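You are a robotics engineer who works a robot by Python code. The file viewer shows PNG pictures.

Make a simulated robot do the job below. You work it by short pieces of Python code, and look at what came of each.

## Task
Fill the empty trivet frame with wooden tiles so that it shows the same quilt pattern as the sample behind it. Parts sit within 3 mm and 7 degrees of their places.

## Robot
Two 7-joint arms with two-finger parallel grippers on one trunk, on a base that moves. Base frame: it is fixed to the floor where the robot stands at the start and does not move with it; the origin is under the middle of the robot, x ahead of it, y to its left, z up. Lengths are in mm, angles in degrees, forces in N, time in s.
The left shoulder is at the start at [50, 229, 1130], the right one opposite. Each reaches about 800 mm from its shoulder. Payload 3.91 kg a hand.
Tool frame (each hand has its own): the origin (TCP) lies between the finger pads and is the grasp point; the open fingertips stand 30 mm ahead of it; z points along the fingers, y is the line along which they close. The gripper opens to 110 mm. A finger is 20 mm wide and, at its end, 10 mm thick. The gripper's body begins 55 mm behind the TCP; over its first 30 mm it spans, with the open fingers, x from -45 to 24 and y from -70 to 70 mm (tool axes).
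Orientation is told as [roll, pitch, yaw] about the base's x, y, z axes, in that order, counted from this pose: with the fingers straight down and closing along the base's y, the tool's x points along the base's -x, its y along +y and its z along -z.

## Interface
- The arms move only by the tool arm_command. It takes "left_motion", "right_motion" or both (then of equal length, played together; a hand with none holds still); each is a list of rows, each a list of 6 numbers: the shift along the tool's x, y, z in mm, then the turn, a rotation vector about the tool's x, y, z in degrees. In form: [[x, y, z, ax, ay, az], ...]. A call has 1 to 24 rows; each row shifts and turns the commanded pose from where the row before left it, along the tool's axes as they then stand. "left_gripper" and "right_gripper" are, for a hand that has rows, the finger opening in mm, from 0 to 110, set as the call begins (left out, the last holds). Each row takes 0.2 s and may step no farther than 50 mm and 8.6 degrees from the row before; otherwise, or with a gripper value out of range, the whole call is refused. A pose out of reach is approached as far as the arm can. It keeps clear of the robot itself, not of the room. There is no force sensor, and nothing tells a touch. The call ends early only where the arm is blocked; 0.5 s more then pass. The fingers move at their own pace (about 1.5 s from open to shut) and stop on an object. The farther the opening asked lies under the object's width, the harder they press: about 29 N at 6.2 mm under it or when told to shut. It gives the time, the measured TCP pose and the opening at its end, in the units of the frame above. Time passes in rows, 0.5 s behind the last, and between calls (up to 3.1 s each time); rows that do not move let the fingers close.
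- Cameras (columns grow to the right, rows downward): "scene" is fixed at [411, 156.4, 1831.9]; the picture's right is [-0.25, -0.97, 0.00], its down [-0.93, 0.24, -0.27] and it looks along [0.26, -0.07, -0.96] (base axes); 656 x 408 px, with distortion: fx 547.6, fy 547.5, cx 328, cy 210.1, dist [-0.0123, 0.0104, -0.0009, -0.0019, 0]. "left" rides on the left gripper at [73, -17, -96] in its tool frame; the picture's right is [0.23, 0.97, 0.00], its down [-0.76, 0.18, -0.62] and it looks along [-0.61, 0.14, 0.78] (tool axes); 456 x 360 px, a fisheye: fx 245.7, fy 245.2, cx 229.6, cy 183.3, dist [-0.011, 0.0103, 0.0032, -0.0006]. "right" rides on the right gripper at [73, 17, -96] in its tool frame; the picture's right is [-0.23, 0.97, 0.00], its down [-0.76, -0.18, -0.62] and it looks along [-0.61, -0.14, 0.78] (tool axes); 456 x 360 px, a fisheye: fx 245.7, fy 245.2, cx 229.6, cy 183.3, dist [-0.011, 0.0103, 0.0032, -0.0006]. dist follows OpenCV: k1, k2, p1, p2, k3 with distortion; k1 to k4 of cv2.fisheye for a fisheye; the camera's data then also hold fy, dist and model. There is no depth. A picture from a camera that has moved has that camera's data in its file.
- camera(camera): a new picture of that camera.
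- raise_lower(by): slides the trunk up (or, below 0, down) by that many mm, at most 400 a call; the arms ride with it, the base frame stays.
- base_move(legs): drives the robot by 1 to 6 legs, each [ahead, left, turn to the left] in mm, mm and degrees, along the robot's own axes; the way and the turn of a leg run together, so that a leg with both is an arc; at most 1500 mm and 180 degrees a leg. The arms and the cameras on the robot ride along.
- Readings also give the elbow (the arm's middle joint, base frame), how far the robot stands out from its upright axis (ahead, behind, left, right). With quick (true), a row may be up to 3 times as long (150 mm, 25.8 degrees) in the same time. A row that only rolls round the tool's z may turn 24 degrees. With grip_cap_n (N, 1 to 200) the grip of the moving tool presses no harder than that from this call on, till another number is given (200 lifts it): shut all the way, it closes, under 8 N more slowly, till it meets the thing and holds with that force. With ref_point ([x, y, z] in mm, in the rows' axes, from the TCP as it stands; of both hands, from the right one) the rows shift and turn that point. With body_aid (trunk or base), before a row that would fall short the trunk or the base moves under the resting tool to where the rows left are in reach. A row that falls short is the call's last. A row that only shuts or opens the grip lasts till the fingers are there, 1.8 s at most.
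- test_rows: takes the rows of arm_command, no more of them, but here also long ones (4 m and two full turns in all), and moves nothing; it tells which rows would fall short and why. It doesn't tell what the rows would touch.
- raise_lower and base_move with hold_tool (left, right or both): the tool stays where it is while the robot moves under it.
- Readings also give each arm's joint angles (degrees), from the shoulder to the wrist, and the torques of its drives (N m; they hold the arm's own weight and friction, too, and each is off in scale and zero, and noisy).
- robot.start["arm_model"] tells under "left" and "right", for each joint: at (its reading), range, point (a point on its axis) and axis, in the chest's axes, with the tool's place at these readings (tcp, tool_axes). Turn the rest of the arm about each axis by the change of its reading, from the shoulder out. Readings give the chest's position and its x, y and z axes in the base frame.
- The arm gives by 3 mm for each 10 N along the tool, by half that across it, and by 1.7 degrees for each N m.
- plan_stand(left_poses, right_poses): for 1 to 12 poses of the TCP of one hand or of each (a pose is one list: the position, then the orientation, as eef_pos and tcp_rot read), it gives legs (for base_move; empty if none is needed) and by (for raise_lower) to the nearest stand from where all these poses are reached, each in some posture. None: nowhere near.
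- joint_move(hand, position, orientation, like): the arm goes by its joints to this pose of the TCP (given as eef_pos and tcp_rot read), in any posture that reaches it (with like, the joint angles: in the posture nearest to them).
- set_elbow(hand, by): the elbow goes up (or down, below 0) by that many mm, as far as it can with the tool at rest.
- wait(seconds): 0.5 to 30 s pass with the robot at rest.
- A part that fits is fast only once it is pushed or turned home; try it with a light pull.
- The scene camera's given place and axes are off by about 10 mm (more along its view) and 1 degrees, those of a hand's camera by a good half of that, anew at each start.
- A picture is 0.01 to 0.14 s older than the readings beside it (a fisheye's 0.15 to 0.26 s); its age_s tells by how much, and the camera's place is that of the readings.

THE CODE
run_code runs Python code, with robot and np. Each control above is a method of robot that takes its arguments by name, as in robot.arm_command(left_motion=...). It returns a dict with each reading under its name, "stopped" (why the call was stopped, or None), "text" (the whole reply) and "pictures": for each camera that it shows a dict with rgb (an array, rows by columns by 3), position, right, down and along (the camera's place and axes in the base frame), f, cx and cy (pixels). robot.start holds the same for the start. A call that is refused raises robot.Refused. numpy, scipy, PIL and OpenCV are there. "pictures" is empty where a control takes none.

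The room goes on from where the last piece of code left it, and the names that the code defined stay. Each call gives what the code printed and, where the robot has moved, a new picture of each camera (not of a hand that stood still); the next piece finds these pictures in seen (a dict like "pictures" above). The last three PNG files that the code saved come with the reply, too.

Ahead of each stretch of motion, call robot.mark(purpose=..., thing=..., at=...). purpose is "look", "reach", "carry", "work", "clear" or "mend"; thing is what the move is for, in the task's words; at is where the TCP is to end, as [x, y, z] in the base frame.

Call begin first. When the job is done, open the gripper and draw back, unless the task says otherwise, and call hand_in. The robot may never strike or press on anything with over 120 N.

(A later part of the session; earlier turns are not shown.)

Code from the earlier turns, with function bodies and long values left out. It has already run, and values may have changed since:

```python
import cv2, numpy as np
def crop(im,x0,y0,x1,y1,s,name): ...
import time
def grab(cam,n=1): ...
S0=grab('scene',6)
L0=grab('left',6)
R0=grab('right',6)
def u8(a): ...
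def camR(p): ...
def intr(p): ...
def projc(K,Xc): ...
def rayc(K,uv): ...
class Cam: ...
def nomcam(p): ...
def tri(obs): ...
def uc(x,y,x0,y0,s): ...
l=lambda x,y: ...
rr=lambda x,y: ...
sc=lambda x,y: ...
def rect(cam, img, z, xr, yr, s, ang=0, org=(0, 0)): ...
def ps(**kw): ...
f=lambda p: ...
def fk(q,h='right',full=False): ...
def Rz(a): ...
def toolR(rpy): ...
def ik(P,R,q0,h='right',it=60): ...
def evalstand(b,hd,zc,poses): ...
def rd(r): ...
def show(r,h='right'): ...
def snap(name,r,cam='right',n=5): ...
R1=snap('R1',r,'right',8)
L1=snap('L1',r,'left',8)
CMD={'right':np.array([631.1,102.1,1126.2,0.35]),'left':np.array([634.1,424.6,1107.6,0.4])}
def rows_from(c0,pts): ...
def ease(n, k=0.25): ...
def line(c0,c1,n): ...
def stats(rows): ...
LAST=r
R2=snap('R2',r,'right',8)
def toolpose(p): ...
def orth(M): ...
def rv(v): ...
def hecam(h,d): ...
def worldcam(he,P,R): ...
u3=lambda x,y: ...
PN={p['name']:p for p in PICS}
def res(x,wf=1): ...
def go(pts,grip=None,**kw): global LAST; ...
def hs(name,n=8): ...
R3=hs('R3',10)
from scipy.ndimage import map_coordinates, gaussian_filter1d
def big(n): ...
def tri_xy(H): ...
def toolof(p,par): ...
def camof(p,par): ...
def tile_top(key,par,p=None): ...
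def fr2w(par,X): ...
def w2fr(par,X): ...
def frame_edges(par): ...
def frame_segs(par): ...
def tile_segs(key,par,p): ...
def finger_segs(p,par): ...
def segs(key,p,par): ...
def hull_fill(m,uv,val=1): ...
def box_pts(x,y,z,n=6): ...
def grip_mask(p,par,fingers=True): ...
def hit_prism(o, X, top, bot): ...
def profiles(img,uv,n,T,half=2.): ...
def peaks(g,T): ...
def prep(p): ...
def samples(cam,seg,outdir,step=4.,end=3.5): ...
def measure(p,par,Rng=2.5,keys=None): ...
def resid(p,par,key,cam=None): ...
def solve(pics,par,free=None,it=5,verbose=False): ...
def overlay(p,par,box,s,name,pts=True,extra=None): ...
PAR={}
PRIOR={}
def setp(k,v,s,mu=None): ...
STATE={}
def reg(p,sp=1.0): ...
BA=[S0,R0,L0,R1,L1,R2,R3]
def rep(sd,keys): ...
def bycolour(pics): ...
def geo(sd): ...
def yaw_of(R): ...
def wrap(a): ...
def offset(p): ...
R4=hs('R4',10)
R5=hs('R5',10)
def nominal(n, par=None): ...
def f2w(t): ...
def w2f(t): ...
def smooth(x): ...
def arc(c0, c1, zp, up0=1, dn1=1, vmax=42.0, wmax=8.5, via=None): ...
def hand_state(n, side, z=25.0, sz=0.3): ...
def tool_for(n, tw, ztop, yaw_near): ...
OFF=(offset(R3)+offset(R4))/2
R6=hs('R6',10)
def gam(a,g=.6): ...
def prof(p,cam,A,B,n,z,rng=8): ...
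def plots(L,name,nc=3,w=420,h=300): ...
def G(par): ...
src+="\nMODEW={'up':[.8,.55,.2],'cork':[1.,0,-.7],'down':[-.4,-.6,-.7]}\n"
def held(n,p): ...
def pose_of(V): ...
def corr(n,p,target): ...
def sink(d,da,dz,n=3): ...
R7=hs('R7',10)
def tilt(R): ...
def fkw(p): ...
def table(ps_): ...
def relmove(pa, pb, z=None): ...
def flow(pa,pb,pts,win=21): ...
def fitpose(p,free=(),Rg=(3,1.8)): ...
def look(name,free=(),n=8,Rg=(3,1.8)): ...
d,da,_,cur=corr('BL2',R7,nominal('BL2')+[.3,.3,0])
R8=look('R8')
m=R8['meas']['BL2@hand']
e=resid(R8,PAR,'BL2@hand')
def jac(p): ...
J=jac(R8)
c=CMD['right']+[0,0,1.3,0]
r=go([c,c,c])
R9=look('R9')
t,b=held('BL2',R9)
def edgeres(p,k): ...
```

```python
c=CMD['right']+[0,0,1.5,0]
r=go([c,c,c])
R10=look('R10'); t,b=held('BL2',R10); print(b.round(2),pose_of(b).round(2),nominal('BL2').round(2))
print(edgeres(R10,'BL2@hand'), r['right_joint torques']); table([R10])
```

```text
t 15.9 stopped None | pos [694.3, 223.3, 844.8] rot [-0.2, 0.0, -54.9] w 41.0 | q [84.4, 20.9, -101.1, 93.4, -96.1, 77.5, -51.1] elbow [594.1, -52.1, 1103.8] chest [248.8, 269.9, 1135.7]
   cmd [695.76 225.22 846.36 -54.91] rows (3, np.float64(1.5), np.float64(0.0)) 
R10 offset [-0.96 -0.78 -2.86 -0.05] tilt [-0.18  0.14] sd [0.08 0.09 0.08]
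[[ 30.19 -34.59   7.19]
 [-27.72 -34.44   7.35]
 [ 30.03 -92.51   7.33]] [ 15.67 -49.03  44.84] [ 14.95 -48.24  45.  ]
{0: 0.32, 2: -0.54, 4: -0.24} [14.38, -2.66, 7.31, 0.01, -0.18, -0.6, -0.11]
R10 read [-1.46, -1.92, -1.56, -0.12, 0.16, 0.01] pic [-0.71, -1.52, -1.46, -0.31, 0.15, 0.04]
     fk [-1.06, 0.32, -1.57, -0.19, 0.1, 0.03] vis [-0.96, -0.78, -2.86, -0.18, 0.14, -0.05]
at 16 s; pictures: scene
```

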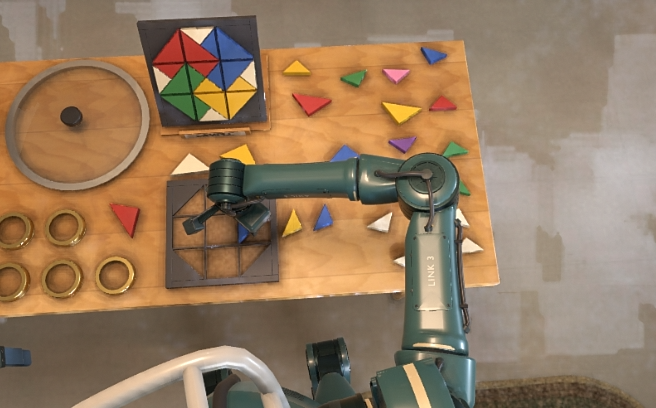

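```python
def reach_path(c0,c1,zp=868,hold0=1,hold1=1,via=None):
    pts=arc(c0,c1,zp,up0=1,dn1=2,via=via); return [np.array(c0,float)]*hold0+pts+[pts[-1]]*hold1
def near(a,ref): return ref+wrap(a-ref)
v=PAR['Bs2@table']; print(v)
tg=np.array([v[0],v[1]-.3,837.0,near(v[2]+90,-37)])
pts=reach_path(CMD['right'],tg); print(np.round(pts,1)); print(robot.test_rows(right_motion=rows_from(CMD['right'],pts))['text'])
t,b=held('BL2',R10); setp('BL2@frame',np.r_[f2w(pose_of(b)+[-.5,1,0]),0,0,0],[3,3,3,3,.2,.2]); STATE['BL2']='BL2@frame'
robot.mark(purpose='clear',thing='large blue tile',at=[float(x) for x in CMD['right'][:3]+[0,0,20]])
r=go([CMD['right']],grip=48)
R11=look('R11',free=['BL2@frame']); print(r['right_joint torques'],w2f(PAR['BL2@frame']))
robot.mark(purpose='reach',thing='small blue tile',at=[float(x) for x in tg[:3]])
r=go(pts[1:])
R12=look('R12'); R12['usefing']=[0,1,2,5]
def intool(n,p):
    P,R=toolof(p,PAR); V=(tile_top(STATE[n],PAR,p)[0]-P)@R; return V
print(intool('Bs2',R12).round(2))
S2=snap('S2',LAST,'scene',4); reg(S2); PN['S2']=S2
overlay(R11,PAR,(100,20,340,240),5,'a.png');overlay(R12,PAR,(100,0,456,240),3.5,'b.png');overlay(S2,PAR,(155,165,290,295),8,'c.png')
```

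```text
[ 660.40546098   75.1010813  -126.47309543]
[[695.8 225.2 846.4 -54.9]
 [695.8 225.2 857.2 -54.9]
 [691.2 205.9 865.1 -52.5]
 [682.5 168.6 868.  -48. ]
 [673.7 131.4 868.  -43.4]
 [665.   94.2 863.2 -38.8]
 [660.4  74.8 852.5 -36.5]
 [660.4  74.8 841.8 -36.5]
 [660.4  74.8 837.  -36.5]
 [660.4  74.8 837.  -36.5]]
every row is in reach
t 16.7 stopped None | pos [696.0, 225.1, 845.7] rot [-0.2, 0.0, -54.9] w 48.1 | q [84.5, 20.7, -101.0, 93.3, -96.0, 77.6, -51.1] elbow [596.0, -50.3, 1101.1] chest [248.9, 270.1, 1135.7]
   cmd [695.76 225.22 846.36 -54.91] rows (1, np.float64(0.0), np.float64(0.0)) 
R11 offset [-0.66  0.57 -1.65 -0.01] tilt [-0.18  0.13] sd [0.08 0.09 0.08]
BL2@frame [693.83, 224.27, 34.96, -0.16, -0.0, 0.01] +- [0.17, 0.35, 0.22, 0.59, 0.2, 0.2]
[13.31, -1.24, 6.29, 0.58, 0.04, -0.15, -0.13] [ 15.20957914 -48.60722913  44.90111441]
t 18.6 stopped None | pos [659.9, 75.8, 835.1] rot [0.2, 0.1, -36.6] w 48.1 | q [84.3, 48.7, -103.8, 111.3, -100.3, 74.5, -78.7] elbow [518.3, -176.5, 1112.5] chest [248.9, 270.1, 1135.7]
   cmd [660.41  74.8  837.   -36.47] rows (9, np.float64(38.6), np.float64(4.6)) 
R12 offset [-0.61 -0.83 -0.49  0.15] tilt [-0.   -0.02] sd [0.09 0.08 0.1 ]
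[[  0.23 -13.1   25.25]
 [-28.59  15.56  25.26]
 [ 28.89  15.72  25.25]]
at 19 s; pictures: scene, right, a.png, b.png, c.png
```

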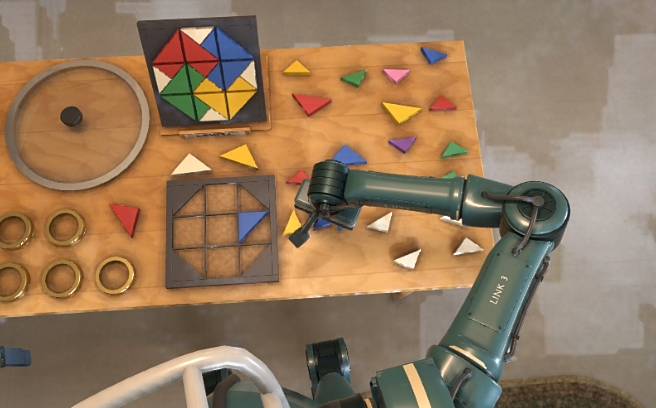

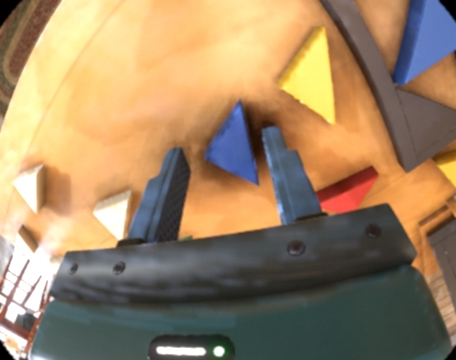

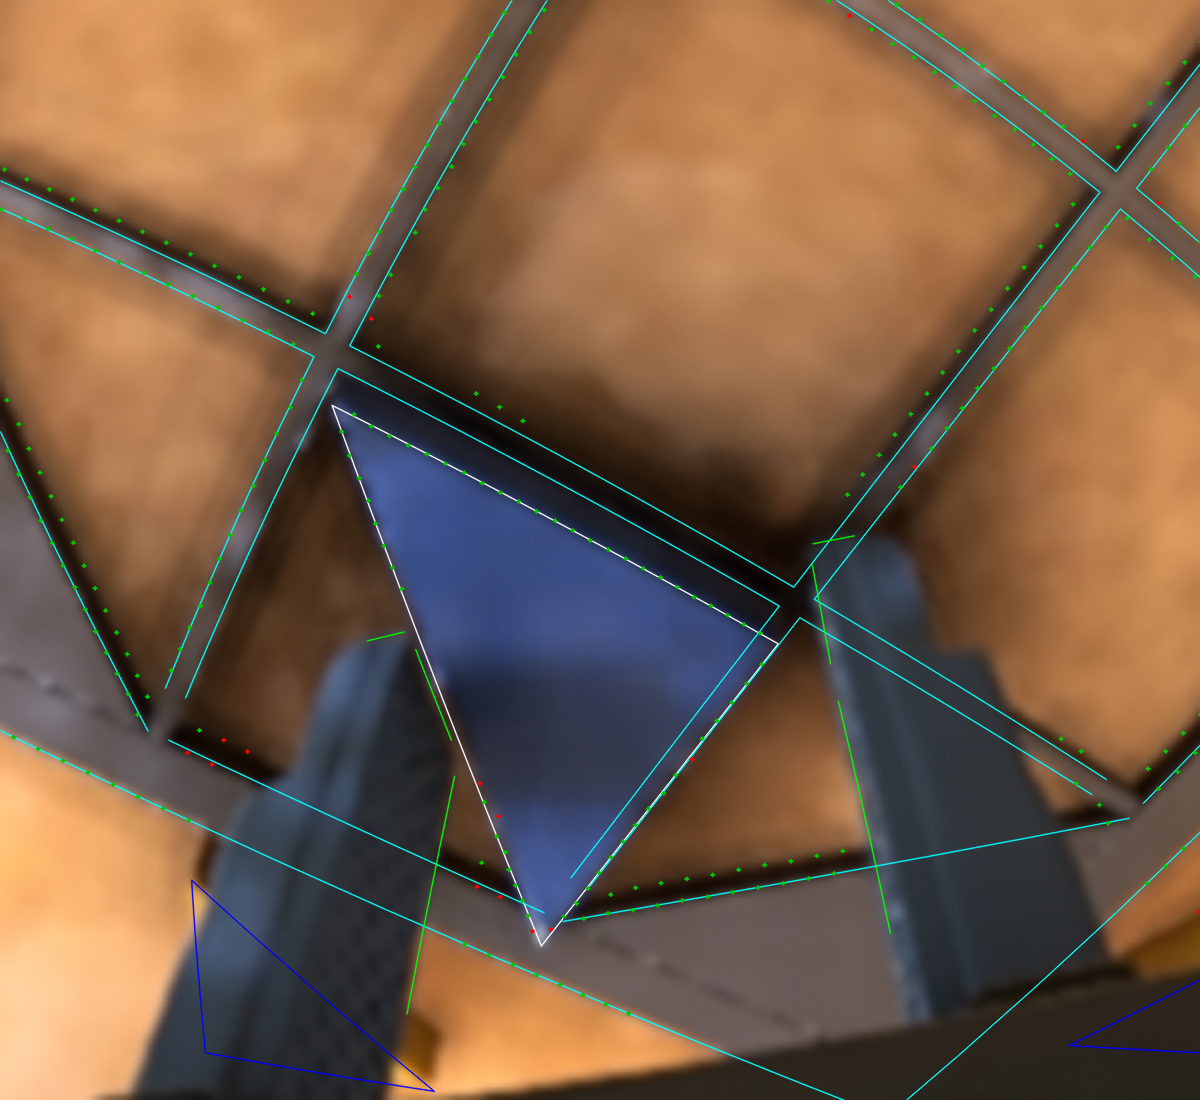

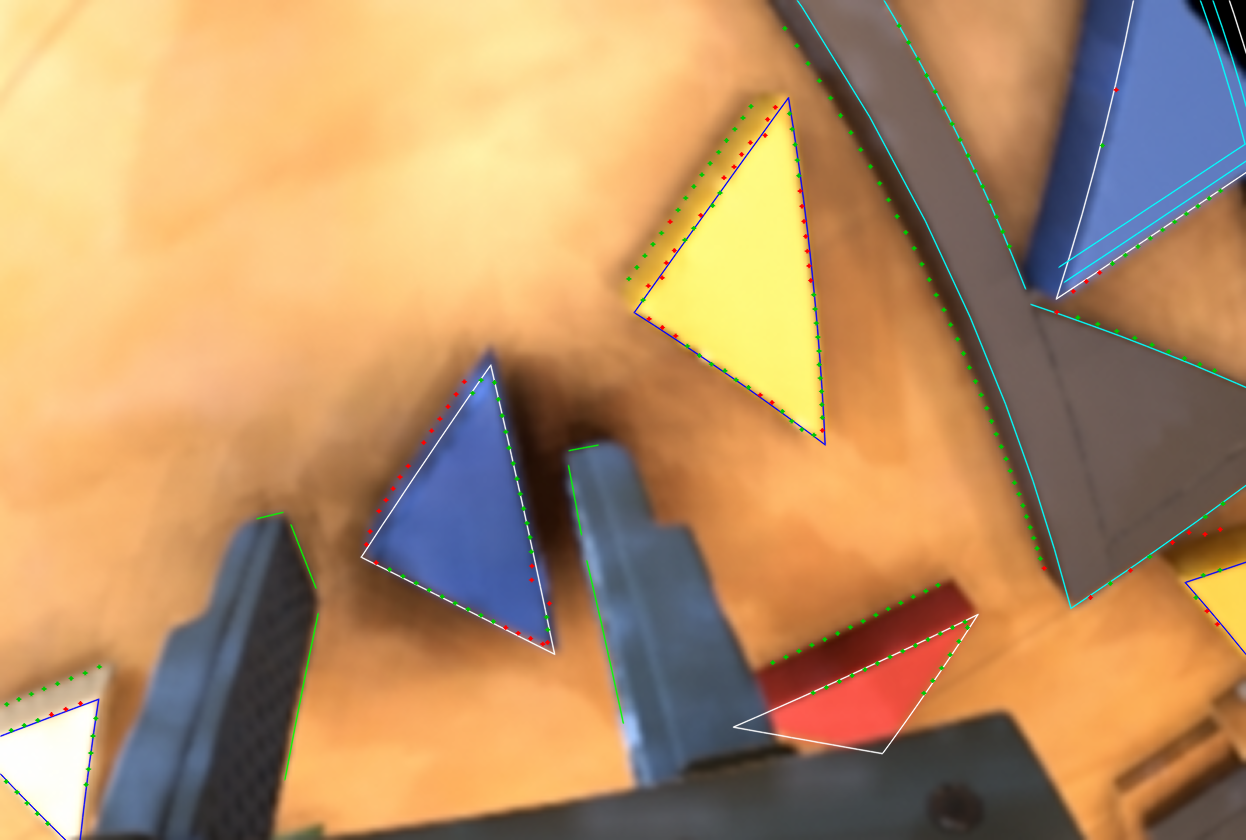

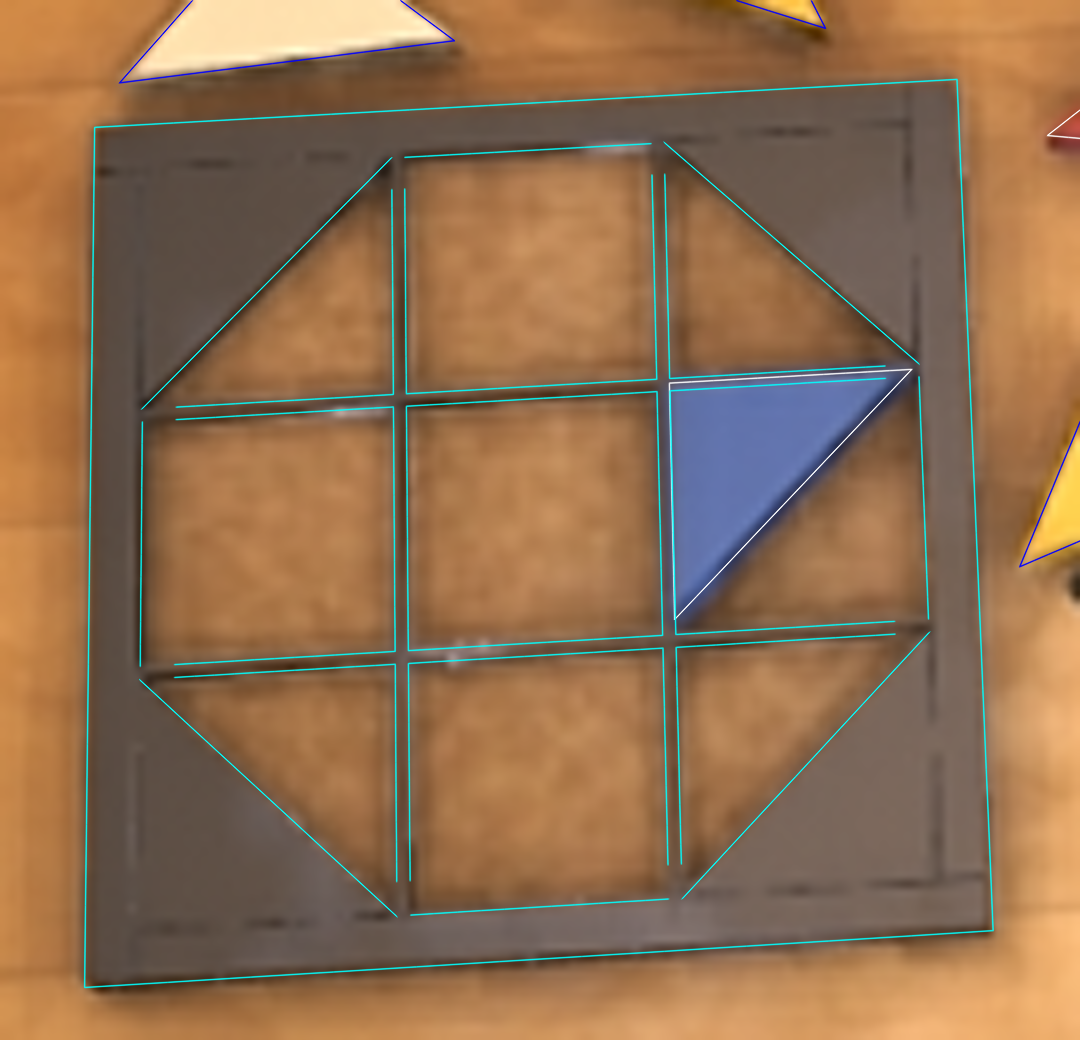

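```python
src=src.replace("""    if key=='fing': return e+bs[6]
    return e""","""    if key=='fing': return e+bs[6]
    tb=par['tb']; top=a%2==0; A=S[a,0]; n3=np.cross(S[a,1]-A,S[0,0]-S[1,0]); n3/=np.linalg.norm(n3,axis=1,keepdims=True)
    V=X-cam.t; sl=(V*n3).sum(1)/np.abs(V[:,2])
    mm=np.where(top,np.where(sl<-.03,-tb[0],-tb[1]*np.minimum(np.abs(sl),1)),tb[2])
    e=((cam.proj(X+mm[:,None]*n3)-m[:,2:4])*m[:,4:6]).sum(1)
    return e+top*(tb[3+bi]+tb[6+'BRGYCP'.index(key[0])]*(bi==0))""")
src=src.replace("else ['geo',key]) if free","else ['geo',key,'tb']) if free")
# a side face as bright as the top: the first edge found may be its foot
src=src.replace("""            i=0 if mode=='first' else -1 if mode=='last' else np.argmax(h)
""","""            i=0 if mode=='first' else -1 if mode=='last' else np.argmax(h)
            if wside is not None and wside[ok][j]>2 and t[i]>.55*wside[ok][j]: continue
""").replace("def edge(key,idx,s,u,nn,ok,mode,sig,gmin=4.):","def edge(key,idx,s,u,nn,ok,mode,sig,gmin=4.,wside=None):").replace(".25+.35*np.minimum(w,2),.25))",".25+.35*np.minimum(w,2),.25),wside=w if Rng<2 else None)")
exec(src)
t,b=tile_top('Bs2@table',PAR); S=tile_segs('Bs2@table',PAR,None); print('outward?',np.cross(S[0,1]-S[0,0],S[0,0]-S[1,0])@(S[0,0]-t.mean(0)))
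setp('tb',np.zeros(12),[.5,.5,.4,.15,.3,.3,.15,.15,.15,.15,.15,.15])
PRIOR['geo'][1][2]=2
for p in (R2,R3,R4,R6): PRIOR['pose_'+p['name']]=(np.array([0,0,.3,0,0,0]),np.array([1,1,1,.12,.12,.12]))
for p in (R5,R7): PRIOR['pose_'+p['name']]=(np.zeros(6),np.array([.8,.8,.7,.12,.12,.12]))
for p in (R8,R9,R10): PRIOR['pose_'+p['name']]=(np.zeros(6),np.array([2,2,2,.15,.15,.15]))
PRIOR['BL2@hand']=(np.array([0,0,24,90,0,0.]),np.array([3,1,3,1.5,.5,.5]))
S2['mask']=np.zeros((408,656),np.uint8); S2['mask'][:,281:]=1; S2['mask'][320:]=1
BA=[S0,R0,L0,R1,L1,R2,R3,R4,R5,R6,R7,R11,R12,S2]
for p in (R0,L0,R1,L1): p['wt']=.5
R6['usefing']=[2,5];R11['usefing']=[]
t0=time.time()
for Rg in (2.2,1.8):
    for p in BA: measure(p,PAR,Rg)
    sd=solve(BA,PAR,it=3,verbose=Rg<2)
print(time.time()-t0); geo(sd); rep(sd,['he_right','frame','fing','bias','tb','BL2@hand','BL2@frame']); print(w2f(PAR['BL2@frame']),nominal('BL2'))
for p in (R2,R3,R4,R5,R6,R7,R11,R12): print(p['name'],offset(p).round(2))
print(intool('Bs2',R12).round(2))
print(w2fr(PAR,tile_top('BL2@hand',PAR,R7)[0]).round(2))
overlay(R12,PAR,(170,0,456,210),4.5,'b.png')
```

```text
outward? 7050.387650923853
chi 0.775 step 0.812
chi 0.767 step 0.347
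chi 0.764 step 0.166
67.8948585987091
{'zt': (798.76, 0.63), 'th': (13.21, 0.19), 'HL': (81.24, 0.39), 'HS': (56.61, 0.35), 'W': (210.06, 0.38), 'hr': (12.54, 0.28), 'dep': (4.53, 0.13), 'unused': (0.0, 1.0), 'pitch': (63.14, 0.12), 'dw': (2.99, 0.11), 'di': (-0.16, 0.11), 'dd': (0.02, 0.11)}
he_right [-0.2, 3.38, -2.57, 0.38, -0.06, 0.17] +- [0.3, 0.17, 0.47, 0.06, 0.06, 0.06]
frame [687.55, 274.75, -9.93] +- [0.37, 0.38, 0.08]
fing [9.86, 0.37, 0.26] +- [0.2, 0.14, 0.37]
bias [-0.03, 0.17, 0.43, 0.12, 0.1, 0.1, -0.4] +- [0.08, 0.13, 0.1, 0.1, 0.11, 0.09, 0.24]
tb [0.09, 0.64, 0.04, 0.22, 0.11, 0.0, -0.04, -0.07, -0.09, 0.15, 0.26, 0.0] +- [0.12, 0.2, 0.15, 0.07, 0.05, 0.05, 0.08, 0.09, 0.08, 0.07, 0.07, 0.1]
BL2@hand [0.66, -0.46, 23.13, 89.8, -0.01, 0.15] +- [0.4, 0.15, 0.69, 0.18, 0.44, 0.39]
BL2@frame [693.98, 224.92, 34.98, 0.69, -0.0, 0.03] +- [0.37, 0.39, 0.21, 0.33, 0.18, 0.2]
[ 14.92248858 -47.97703671  44.90625279] [ 14.92035708 -48.22390586  45.        ]
R2 [-0.35  0.31  0.56  0.01]
R3 [0.11 1.02 0.36 0.09]
R4 [ 0.61  0.38  0.61 -0.  ]
R5 [ 0.43  0.28 -0.11  0.03]
R6 [-0.4   1.09  0.84 -0.14]
R7 [-0.96  0.31  0.04  0.1 ]
R11 [-0.37  0.58 -0.72 -0.01]
R12 [-0.36 -0.65 -0.05  0.04]
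[[ -0.26 -12.52  24.96]
 [-28.57  15.78  24.95]
 [ 28.05  15.79  25.06]]
[[ 28.29 -33.91  21.4 ]
 [-29.16 -34.07  21.51]
 [ 28.44 -91.36  21.33]]
at 19 s; pictures: b.png
```

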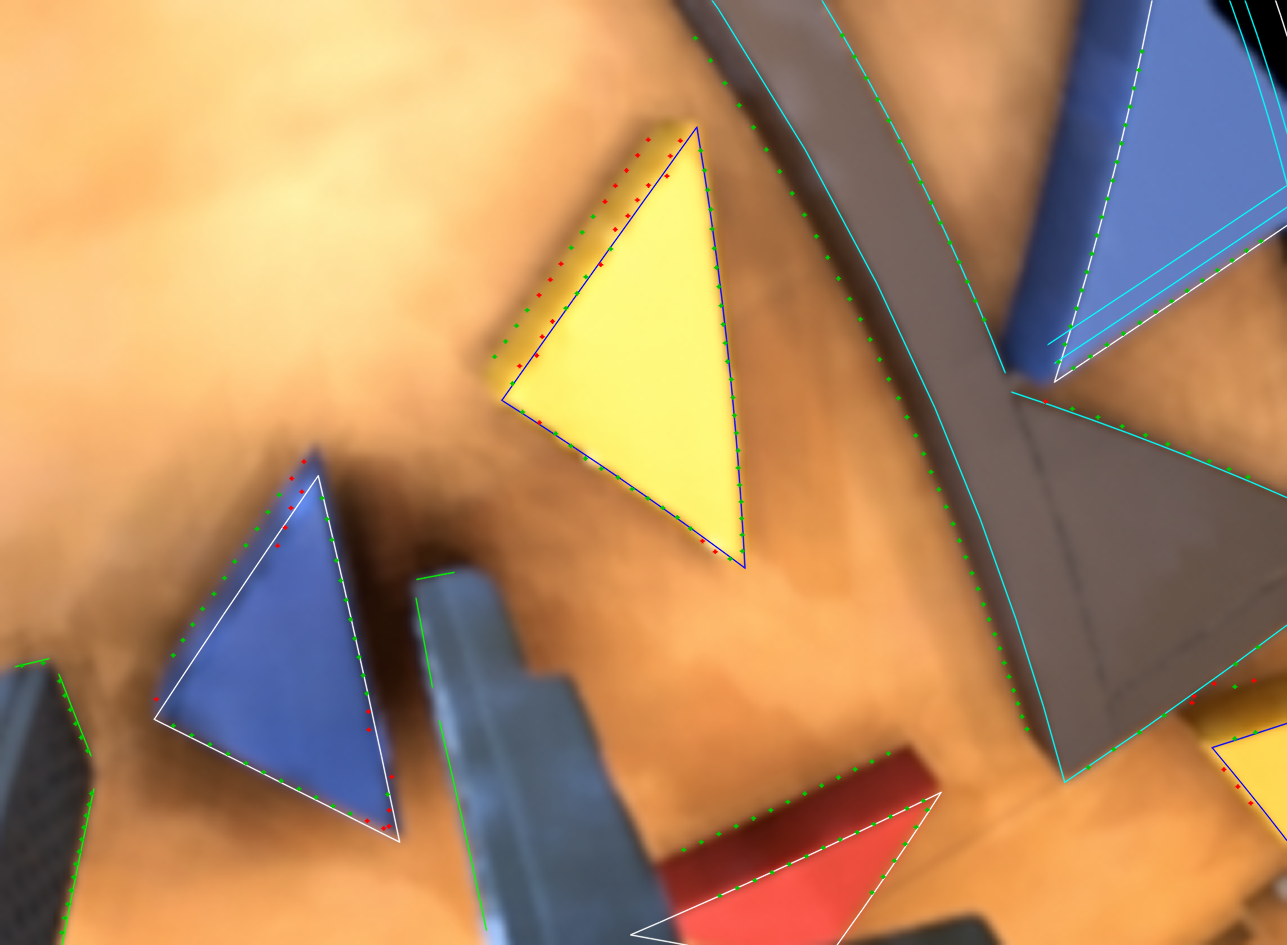

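```python
CNT=[12]
def nm(): CNT[0]+=1; return 'R%d'%CNT[0]
def grasp(n,side,ppre):
    z0=intool(n,ppre)[:,2].mean(); x0=intool(n,ppre)[0,0]
    r=go([CMD['right']],grip=0,grip_cap_n=8); w=r['right_grip_width']
    assert (39<w<43) if big(n) else (26<w<31), 'width %s'%w
    key=hand_state(n,side,z0,.25); PAR[key][0]=x0
    p=look(nm(),free=[key]); return p
def hover_pose(n,target,yaw_near,above):
    g=G(PAR); return tool_for(n,f2w(target),TOPF()+above,yaw_near)-OFF
def TOPF(): g=G(PAR); return g['zt']+g['hf']+g['th']+.6
p=grasp('Bs2',-1,R12)
OFF=np.array([-.4,.6,0,0])
tg=hover_pose('Bs2',nominal('Bs2'),-190,16.5)
pts=arc(CMD['right'],tg,872); pts+=[pts[-1]]; print(len(pts),np.round(pts,1)[[0,1,2,3,-5,-4,-3,-1]]); tr=robot.test_rows(right_motion=rows_from(CMD['right'],pts[:24]))['text']; print(tr)
```

```text
t 20.4 stopped None | pos [659.9, 75.2, 837.0] rot [0.2, 0.1, -36.6] w 28.5 | q [84.4, 48.6, -103.8, 111.3, -100.2, 74.6, -78.6] elbow [522.9, -177.2, 1108.8] chest [248.9, 270.1, 1135.7]
   cmd [660.41  74.8  837.   -36.47] rows (1, np.float64(0.0), np.float64(0.0)) 
R13 offset [-0.17 -0.15 -0.64  0.04] tilt [0.16 0.05] sd [0.09 0.08 0.1 ]
Bs2@hand [-1.34, 0.15, 25.03, -89.84, -0.02, 0.06] +- [0.28, 0.17, 0.25, 0.61, 0.3, 0.3]
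23 [[ 660.4   74.8  854.5  -36.5]
 [ 660.9   78.1  867.3  -39.2]
 [ 661.9   85.4  872.   -45.3]
 [ 663.4   95.6  872.   -53.8]
 [ 685.2  248.5  872.  -181.2]
 [ 686.2  255.8  869.4 -187.4]
 [ 686.7  259.1  864.7 -190.1]
 [ 686.7  259.1  862.1 -190.1]]
every row is in reach
at 20 s; pictures: scene, right
```

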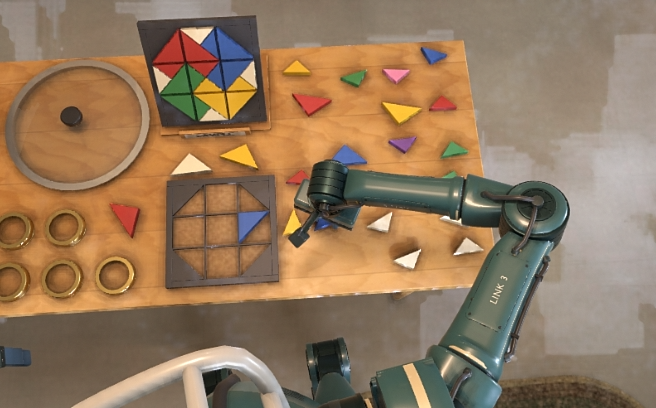

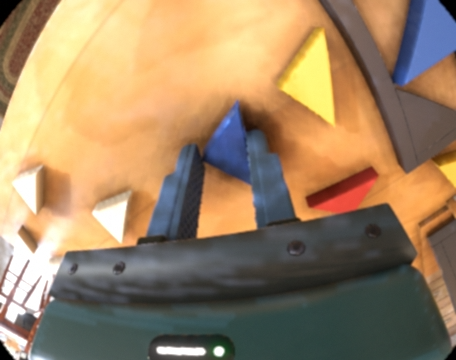

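```python
robot.mark(purpose='carry',thing='small blue tile',at=[float(x) for x in tg[:3]-[0,0,11]])
r=go(pts)
p=look(nm()); R14=p; print(edgeres(p,'Bs2@hand'),edgeres(p,'BL2@frame')); t,b=held('Bs2',p); print(t.round(2),pose_of(b).round(2),nominal('Bs2').round(2),r['right_joint torques'])
overlay(p,PAR,(90,0,400,240),4,'a.png'); overlay(PN['R13'],PAR,(170,80,300,210),7,'b.png')
```

```text
t 25.3 stopped None | pos [686.6, 259.4, 862.3] rot [0.2, 0.1, 170.1] w 28.5 | q [82.2, 16.2, -95.5, 92.4, -97.9, 82.9, 87.2] elbow [602.0, -24.3, 1094.2] chest [248.9, 270.1, 1135.9]
   cmd [ 686.68  259.11  862.11 -190.08] rows (23, np.float64(17.5), np.float64(8.5)) 
R14 offset [ 0.15 -0.36  0.28  0.08] tilt [-0.24 -0.17] sd [0.09 0.09 0.08]
{0: 0.0, 2: 1.26, 4: 1.14} {0: 0.52, 2: 0.51, 4: -0.16}
[[  0.78  -1.98  38.53]
 [-27.49 -30.33  38.51]
 [ 29.13 -30.25  38.78]] [  0.86 -16.19  90.08] [ -0.   -15.19  90.  ] [13.09, -1.78, 6.29, 0.46, -0.04, -0.14, -0.18]
at 25 s; pictures: scene, right, a.png, b.png
```

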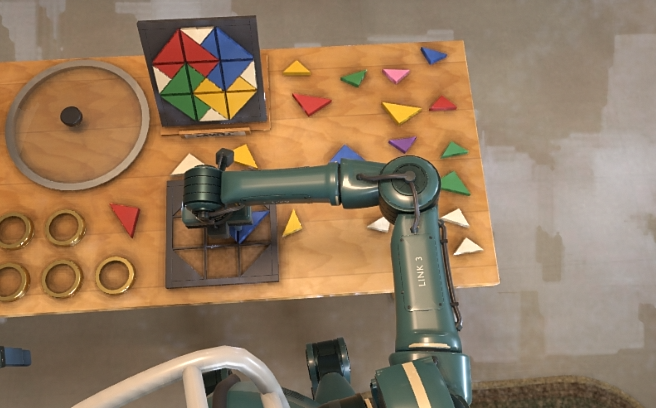

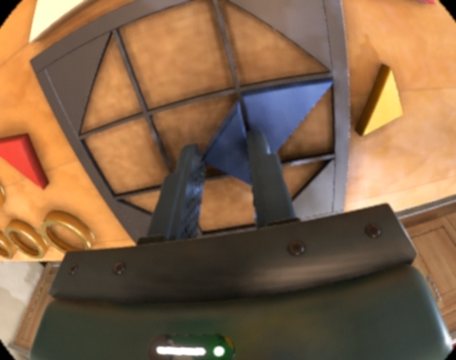

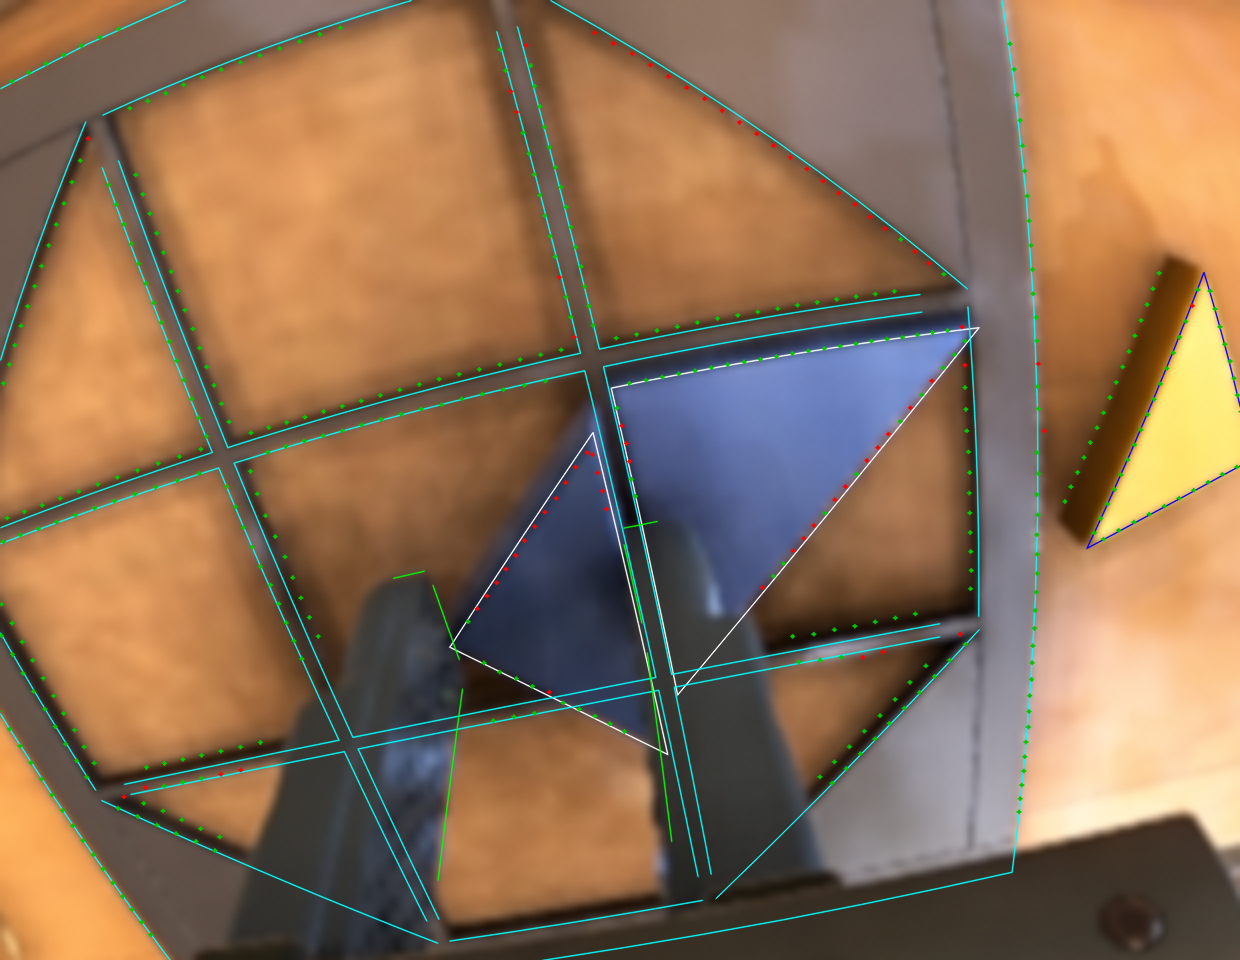

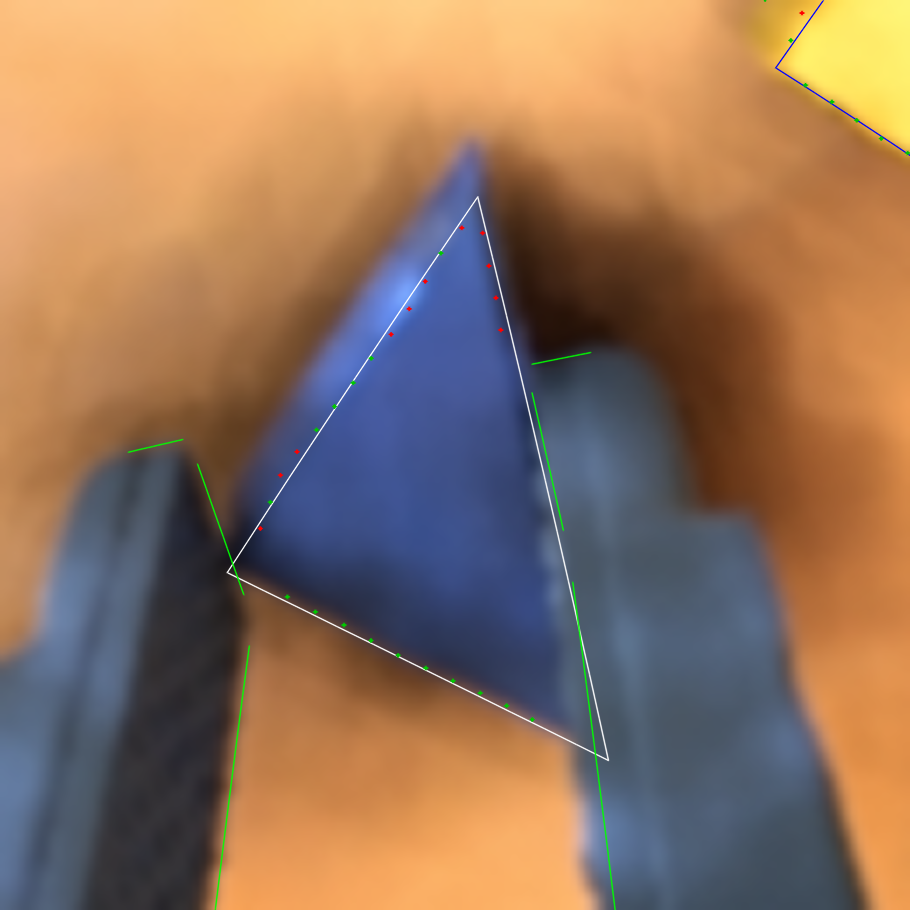

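```python
src2=r'''
def measure(p,par,Rng=2.5,keys=None):
    img=prep(p); cam=camof(p,par); Hh,Ww=img.shape[:2]; M=[]
    dist=cv2.distanceTransform((1-grip_mask(p,par)).astype(np.uint8),cv2.DIST_L2,3)
    prisms={k:tile_top(k,par,p) for k in p['tiles']}
    T=np.arange(-Rng-4,Rng+4.01,.25); close=p['cam']=='right'
    def okay(X,u,nn,own,offs,dist=dist):
        ok=(u[:,0]>5)&(u[:,0]<Ww-6)&(u[:,1]>5)&(u[:,1]<Hh-6)
        ok&=dist[np.clip(u[:,1].round().astype(int),0,Hh-1),np.clip(u[:,0].round().astype(int),0,Ww-1)]>3.5
        if not ok.any(): return ok
        rg=np.linalg.norm(X-cam.t,axis=1)[:,None]
        for k,(t,b) in prisms.items():
            if k==own or np.linalg.norm(np.cross(t.mean(0)-cam.t,(X.mean(0)-cam.t)/rg.mean()))>(170 if own is None else 100): continue
            for o in offs: ok&=~hit_prism(cam.t,cam.t+cam.ray(u+o*nn)*rg,t,b)
        return ok
    def edge(key,idx,s,u,nn,ok,mode,sig,din=2.5,dout=2.5):
        if not ok.any(): return
        s,u,nn=s[ok],u[ok],nn[ok]; sig,din,dout=[np.broadcast_to(a,ok.shape)[ok] for a in (sig,din,dout)]
        Y=profiles(img,u,nn,T); D=gaussian_filter1d(Y,1.6,axis=1,order=1,mode='nearest')*4
        at=lambda j,t:Y[j,np.clip(int(round((t-T[0])*4)),0,len(T)-1)]
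        for j in range(len(s)):
            if mode in MODEW: g=D[j]@MODEW[mode]; gm=5
            else:
                t0=0.; res=None
                for rep_ in range(2):
                    ex=max(0,Rng-2) if rep_==0 else 0
                    ci=at(j,t0-din[j]-(ex if mode!='foot' and key!='frame' else 0)); co=at(j,t0+dout[j]+(ex if mode!='shade' else 0)); ni,no=np.linalg.norm(ci)+1e-6,np.linalg.norm(co)+1e-6
                    w=ci-(ci@co)*co/no**2; sa=np.linalg.norm(w)/ni
                    if mode=='shade':
                        if abs(ni-no)<.13*ni: res=None; break
                        w=ci/ni*np.sign(ni-no); gm=3
                    elif sa>.13 and no>.35*ni: w=w/np.linalg.norm(w); gm=2
                    elif key=='frame' : res=None; break
                    else: w=(ci-co)/(np.linalg.norm(ci-co)+1e-6); gm=4
                    g=-D[j]@w; t,h=peaks(g,T); k=(np.abs(t)<=Rng)&(h>gm)
                    if not k.any(): res=None; break
                    i=np.argmax(h[k]); t0=t[k][i]; res=(t0,h[k][i])
                if res: M.append((key,idx,s[j],*(u[j]+res[0]*nn[j]),*nn[j],sig[j]*(1+gm/res[1])))
                continue
            t,h=peaks(g,T); k=(np.abs(t)<=Rng)&(h>gm)
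            if k.any(): i=np.argmax(h[k]); M.append((key,idx,s[j],*(u[j]+t[k][i]*nn[j]),*nn[j],sig[j]*(1+gm/h[k][i])))
    for key in (keys or list(p['tiles'])+['frame','fing']):
        if key=='fing':
            if p['cam']=='scene' or not p.get('usefing'): continue
            S=finger_segs(p,par); P,R=toolof(p,par); d0=cv2.distanceTransform((1-grip_mask(p,par,False)).astype(np.uint8),cv2.DIST_L2,3)
            for i in p['usefing']:
                sm=samples(cam,S[i],R@[[0,0,1],[-1,0,0],[0,0,1]][i%3],step=3.,end=1.5)
                if sm:
                    s,X,u,nn=sm; ok=d0[u[:,1].astype(int),u[:,0].astype(int)]>4
                    co=profiles(img,u,nn,np.array([3.]))[:,0]; ok&=(co[:,0]-co[:,2]>45)
                    edge(key,i,s,u,nn,ok,'cork',.3)
        elif key=='frame':
            E=frame_edges(par); S=frame_segs(par); Rf=Rz(par['frame'][2])
            for i,e in enumerate(E):
                n3=Rf@[*e[2],0]; sm=samples(cam,S[2*i],n3,step=5.,end=4.5)
                if not sm: continue
                s,X,u,nn=sm; ptof=lambda k:cam.proj(S[k,0]+s[:,None]*(S[k,1]-S[k,0]))
                ws=((ptof(2*i+1)-u)*nn).sum(1); ok=okay(X,u,nn,None,(-1.5,0,2,4)); din=2.5
                if e[5].startswith('div'):
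                    o=2*(i+1 if e[5]=='divA' else i-1); wd=np.abs(((ptof(o)-u)*nn).sum(1)); din=np.minimum(wd/2,2.5)
                    if wd.mean()<3.:
                        if e[5]=='divA' and ok.any():    # thin: the middle of the dark line (top and visible side)
                            a_=2*i+int(n3@(cam.t-S[2*i,0])>0); b_=o+int(n3@(cam.t-S[o,0])<0); um=((ptof(a_)+ptof(b_))/2)[ok]
                            Y=gaussian_filter1d(profiles(img,um,nn[ok],T)@[1,.2,-.5],1.6,axis=1)
                            for j in range(ok.sum()):
                                t,h=peaks(-Y[j],T); k=(np.abs(t)<=min(Rng,2))&(h+np.minimum(Y[j,0],Y[j,-1])>8)
                                if k.any(): M.append((key,1000*(b_+1)+a_,s[ok][j],*(um[j]+t[k][np.argmax(h[k])]*nn[ok][j]),*nn[ok][j],.35))
                        continue
                if ws.mean()<.4: edge(key,2*i,s,u,nn,ok,'hue',.25,din)
                else:
                    if ws.mean()>2.6: edge(key,2*i,s,u,nn,ok,'down',.35)
                    elif e[5]!='out': edge(key,2*i,s,u,nn,ok,'hue',.35,din,2.5+np.maximum(ws,0))
                    sm=samples(cam,S[2*i+1],n3,step=5.,end=4.5)
                    if sm: s,X,u,nn=sm; edge(key,2*i+1,s,u,nn,okay(X,u,nn,None,(-1.5,0,2,4)),'cork',.45)
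        else:
            S=tile_segs(key,par,p); t,b=prisms[key]; up=t[0]-b[0]
            if np.any(((t-cam.t)@cam.R)[:,2]<20): continue
            for i in range(3):
                n3=np.cross(S[2*i,1]-S[2*i,0],up); n3/=np.linalg.norm(n3); n3*=np.sign(n3@(S[2*i,0]-t.mean(0)))
                sm=samples(cam,S[2*i],n3,end=5)
                if not sm: continue
                s,X,u,nn=sm; w=((cam.proj(X-up)-u)*nn).sum(1); ok=okay(X,u,nn,key,(-1.5,0,1)); wm=w.mean()
                if '@frame' in key:
                    if wm<1.5: edge(key,2*i,s,u,nn,ok,'hue',.3+.2*np.clip(w,0,1.5),2.5,2.)
                    else: edge(key,2*i,s,u,nn,ok,'shade',.3+.25*(w<3.5),2.5,np.clip(w*.4,1.2,2.2))
                elif wm<.4: edge(key,2*i,s,u,nn,ok,'hue',.25)
                elif wm<3.2: edge(key,1000*(2*i+2)+2*i,s,u+nn*w[:,None]/2,nn,ok,'hue',.25+.25*np.abs(w),2.5+w/2,2.5+w/2)
                else:
                    edge(key,2*i,s,u,nn,ok,'shade',.3,2.5,np.clip(w/2,1.2,2.5))
                    sm=samples(cam,S[2*i+1],n3,end=5)
                    if sm and not (p.get('low') and '@hand' in key): s,X,u,nn=sm; edge(key,2*i+1,s,u,nn,okay(X,u,nn,key,(-1.5,0,2.5)),'foot',.3,min(2.2,wm/2),2.5)
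    out={} if keys is None else {k:v for k,v in p.get('meas',{}).items() if k not in keys}
    for key in set(m[0] for m in M): out[key]=np.array([m[1:] for m in M if m[0]==key],float)
    p['meas']=out; return out
'''
exec(src2); open('vis2.py','w').write(src2)
R13=PN['R13']
for p in (R7,R8,R9,R10): p['low']=True
for p in (R0,R1,R2,R3,R4,R12): p['usefing']=[0,1,2,4,5]
for p in (R5,R6,R11,R13,R14): p['usefing']=[1,2,4,5]
PRIOR['Bs2@hand']=(np.array([0,0,25,-90,0,0.]),np.array([3,.4,.4,1,.4,.4]))
def glob(pics,rounds=(2.2,1.8),it=3):
    t0=time.time()
    for Rg in rounds:
        for p in pics: measure(p,PAR,Rg)
        sd=solve(pics,PAR,it=it,verbose=Rg==rounds[-1])
    print('time',round(time.time()-t0)); geo(sd); rep(sd,['he_right','frame','fing','bias','tb']); return sd
sd=glob(BA)
rep(sd,['BL2@hand','BL2@frame','Bs2@hand']); print(w2f(PAR['BL2@frame']),nominal('BL2'))
for p in (R2,R3,R4,R5,R6,R7,R11,R12,R13,R14): print(p['name'],offset(p).round(2))
overlay(R14,PAR,(90,0,400,240),4,'a.png'); overlay(R13,PAR,(170,0,456,210),4.5,'b.png')
```

```text
chi 1.177 step 0.523
chi 1.166 step 0.237
chi 1.162 step 0.127
time 65
{'zt': (798.04, 0.53), 'th': (13.27, 0.15), 'HL': (80.42, 0.35), 'HS': (55.88, 0.32), 'W': (210.35, 0.35), 'hr': (13.04, 0.2), 'dep': (4.93, 0.15), 'unused': (0.0, 1.0), 'pitch': (62.94, 0.11), 'dw': (2.78, 0.11), 'di': (0.14, 0.1), 'dd': (0.16, 0.1)}
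he_right [-0.66, 3.56, -2.02, 0.46, -0.11, 0.15] +- [0.25, 0.15, 0.37, 0.05, 0.06, 0.06]
frame [687.46, 274.58, -9.99] +- [0.32, 0.32, 0.08]
fing [9.69, 0.22, 0.19] +- [0.19, 0.12, 0.35]
bias [0.09, -0.36, -0.35, 0.01, 0.04, 0.07, -0.19] +- [0.08, 0.11, 0.07, 0.11, 0.15, 0.12, 0.23]
tb [-0.04, 0.47, -0.23, 0.24, 0.12, -0.0, 0.05, -0.03, -0.09, 0.01, 0.23, 0.07] +- [0.1, 0.17, 0.12, 0.07, 0.06, 0.05, 0.07, 0.08, 0.09, 0.07, 0.07, 0.1]
BL2@hand [0.62, -0.33, 23.35, 89.92, -0.16, 0.17] +- [0.33, 0.13, 0.57, 0.17, 0.41, 0.35]
BL2@frame [693.99, 225.0, 35.02, 0.76, 0.09, -0.04] +- [0.3, 0.31, 0.18, 0.26, 0.17, 0.19]
Bs2@hand [-1.1, 0.19, 24.99, -90.59, 0.28, 0.33] +- [0.36, 0.17, 0.38, 0.48, 0.39, 0.38]
[ 15.02934522 -47.68655256  45.00556337] [ 14.85407383 -48.09050976  45.        ]
R2 [-0.01  0.65  0.92 -0.04]
R3 [0.09 1.12 0.11 0.05]
R4 [0.61 0.65 0.39 0.02]
R5 [ 0.61  0.55 -0.16  0.05]
R6 [-0.49  1.14  0.83 -0.12]
R7 [-1.07  0.3   0.    0.09]
R11 [-0.49  0.63 -0.77 -0.02]
R12 [-0.65 -0.55  0.08  0.06]
R13 [-0.47 -0.08 -0.5   0.05]
R14 [ 0.34 -0.32  0.43  0.1 ]
at 25 s; pictures: a.png, b.png
```

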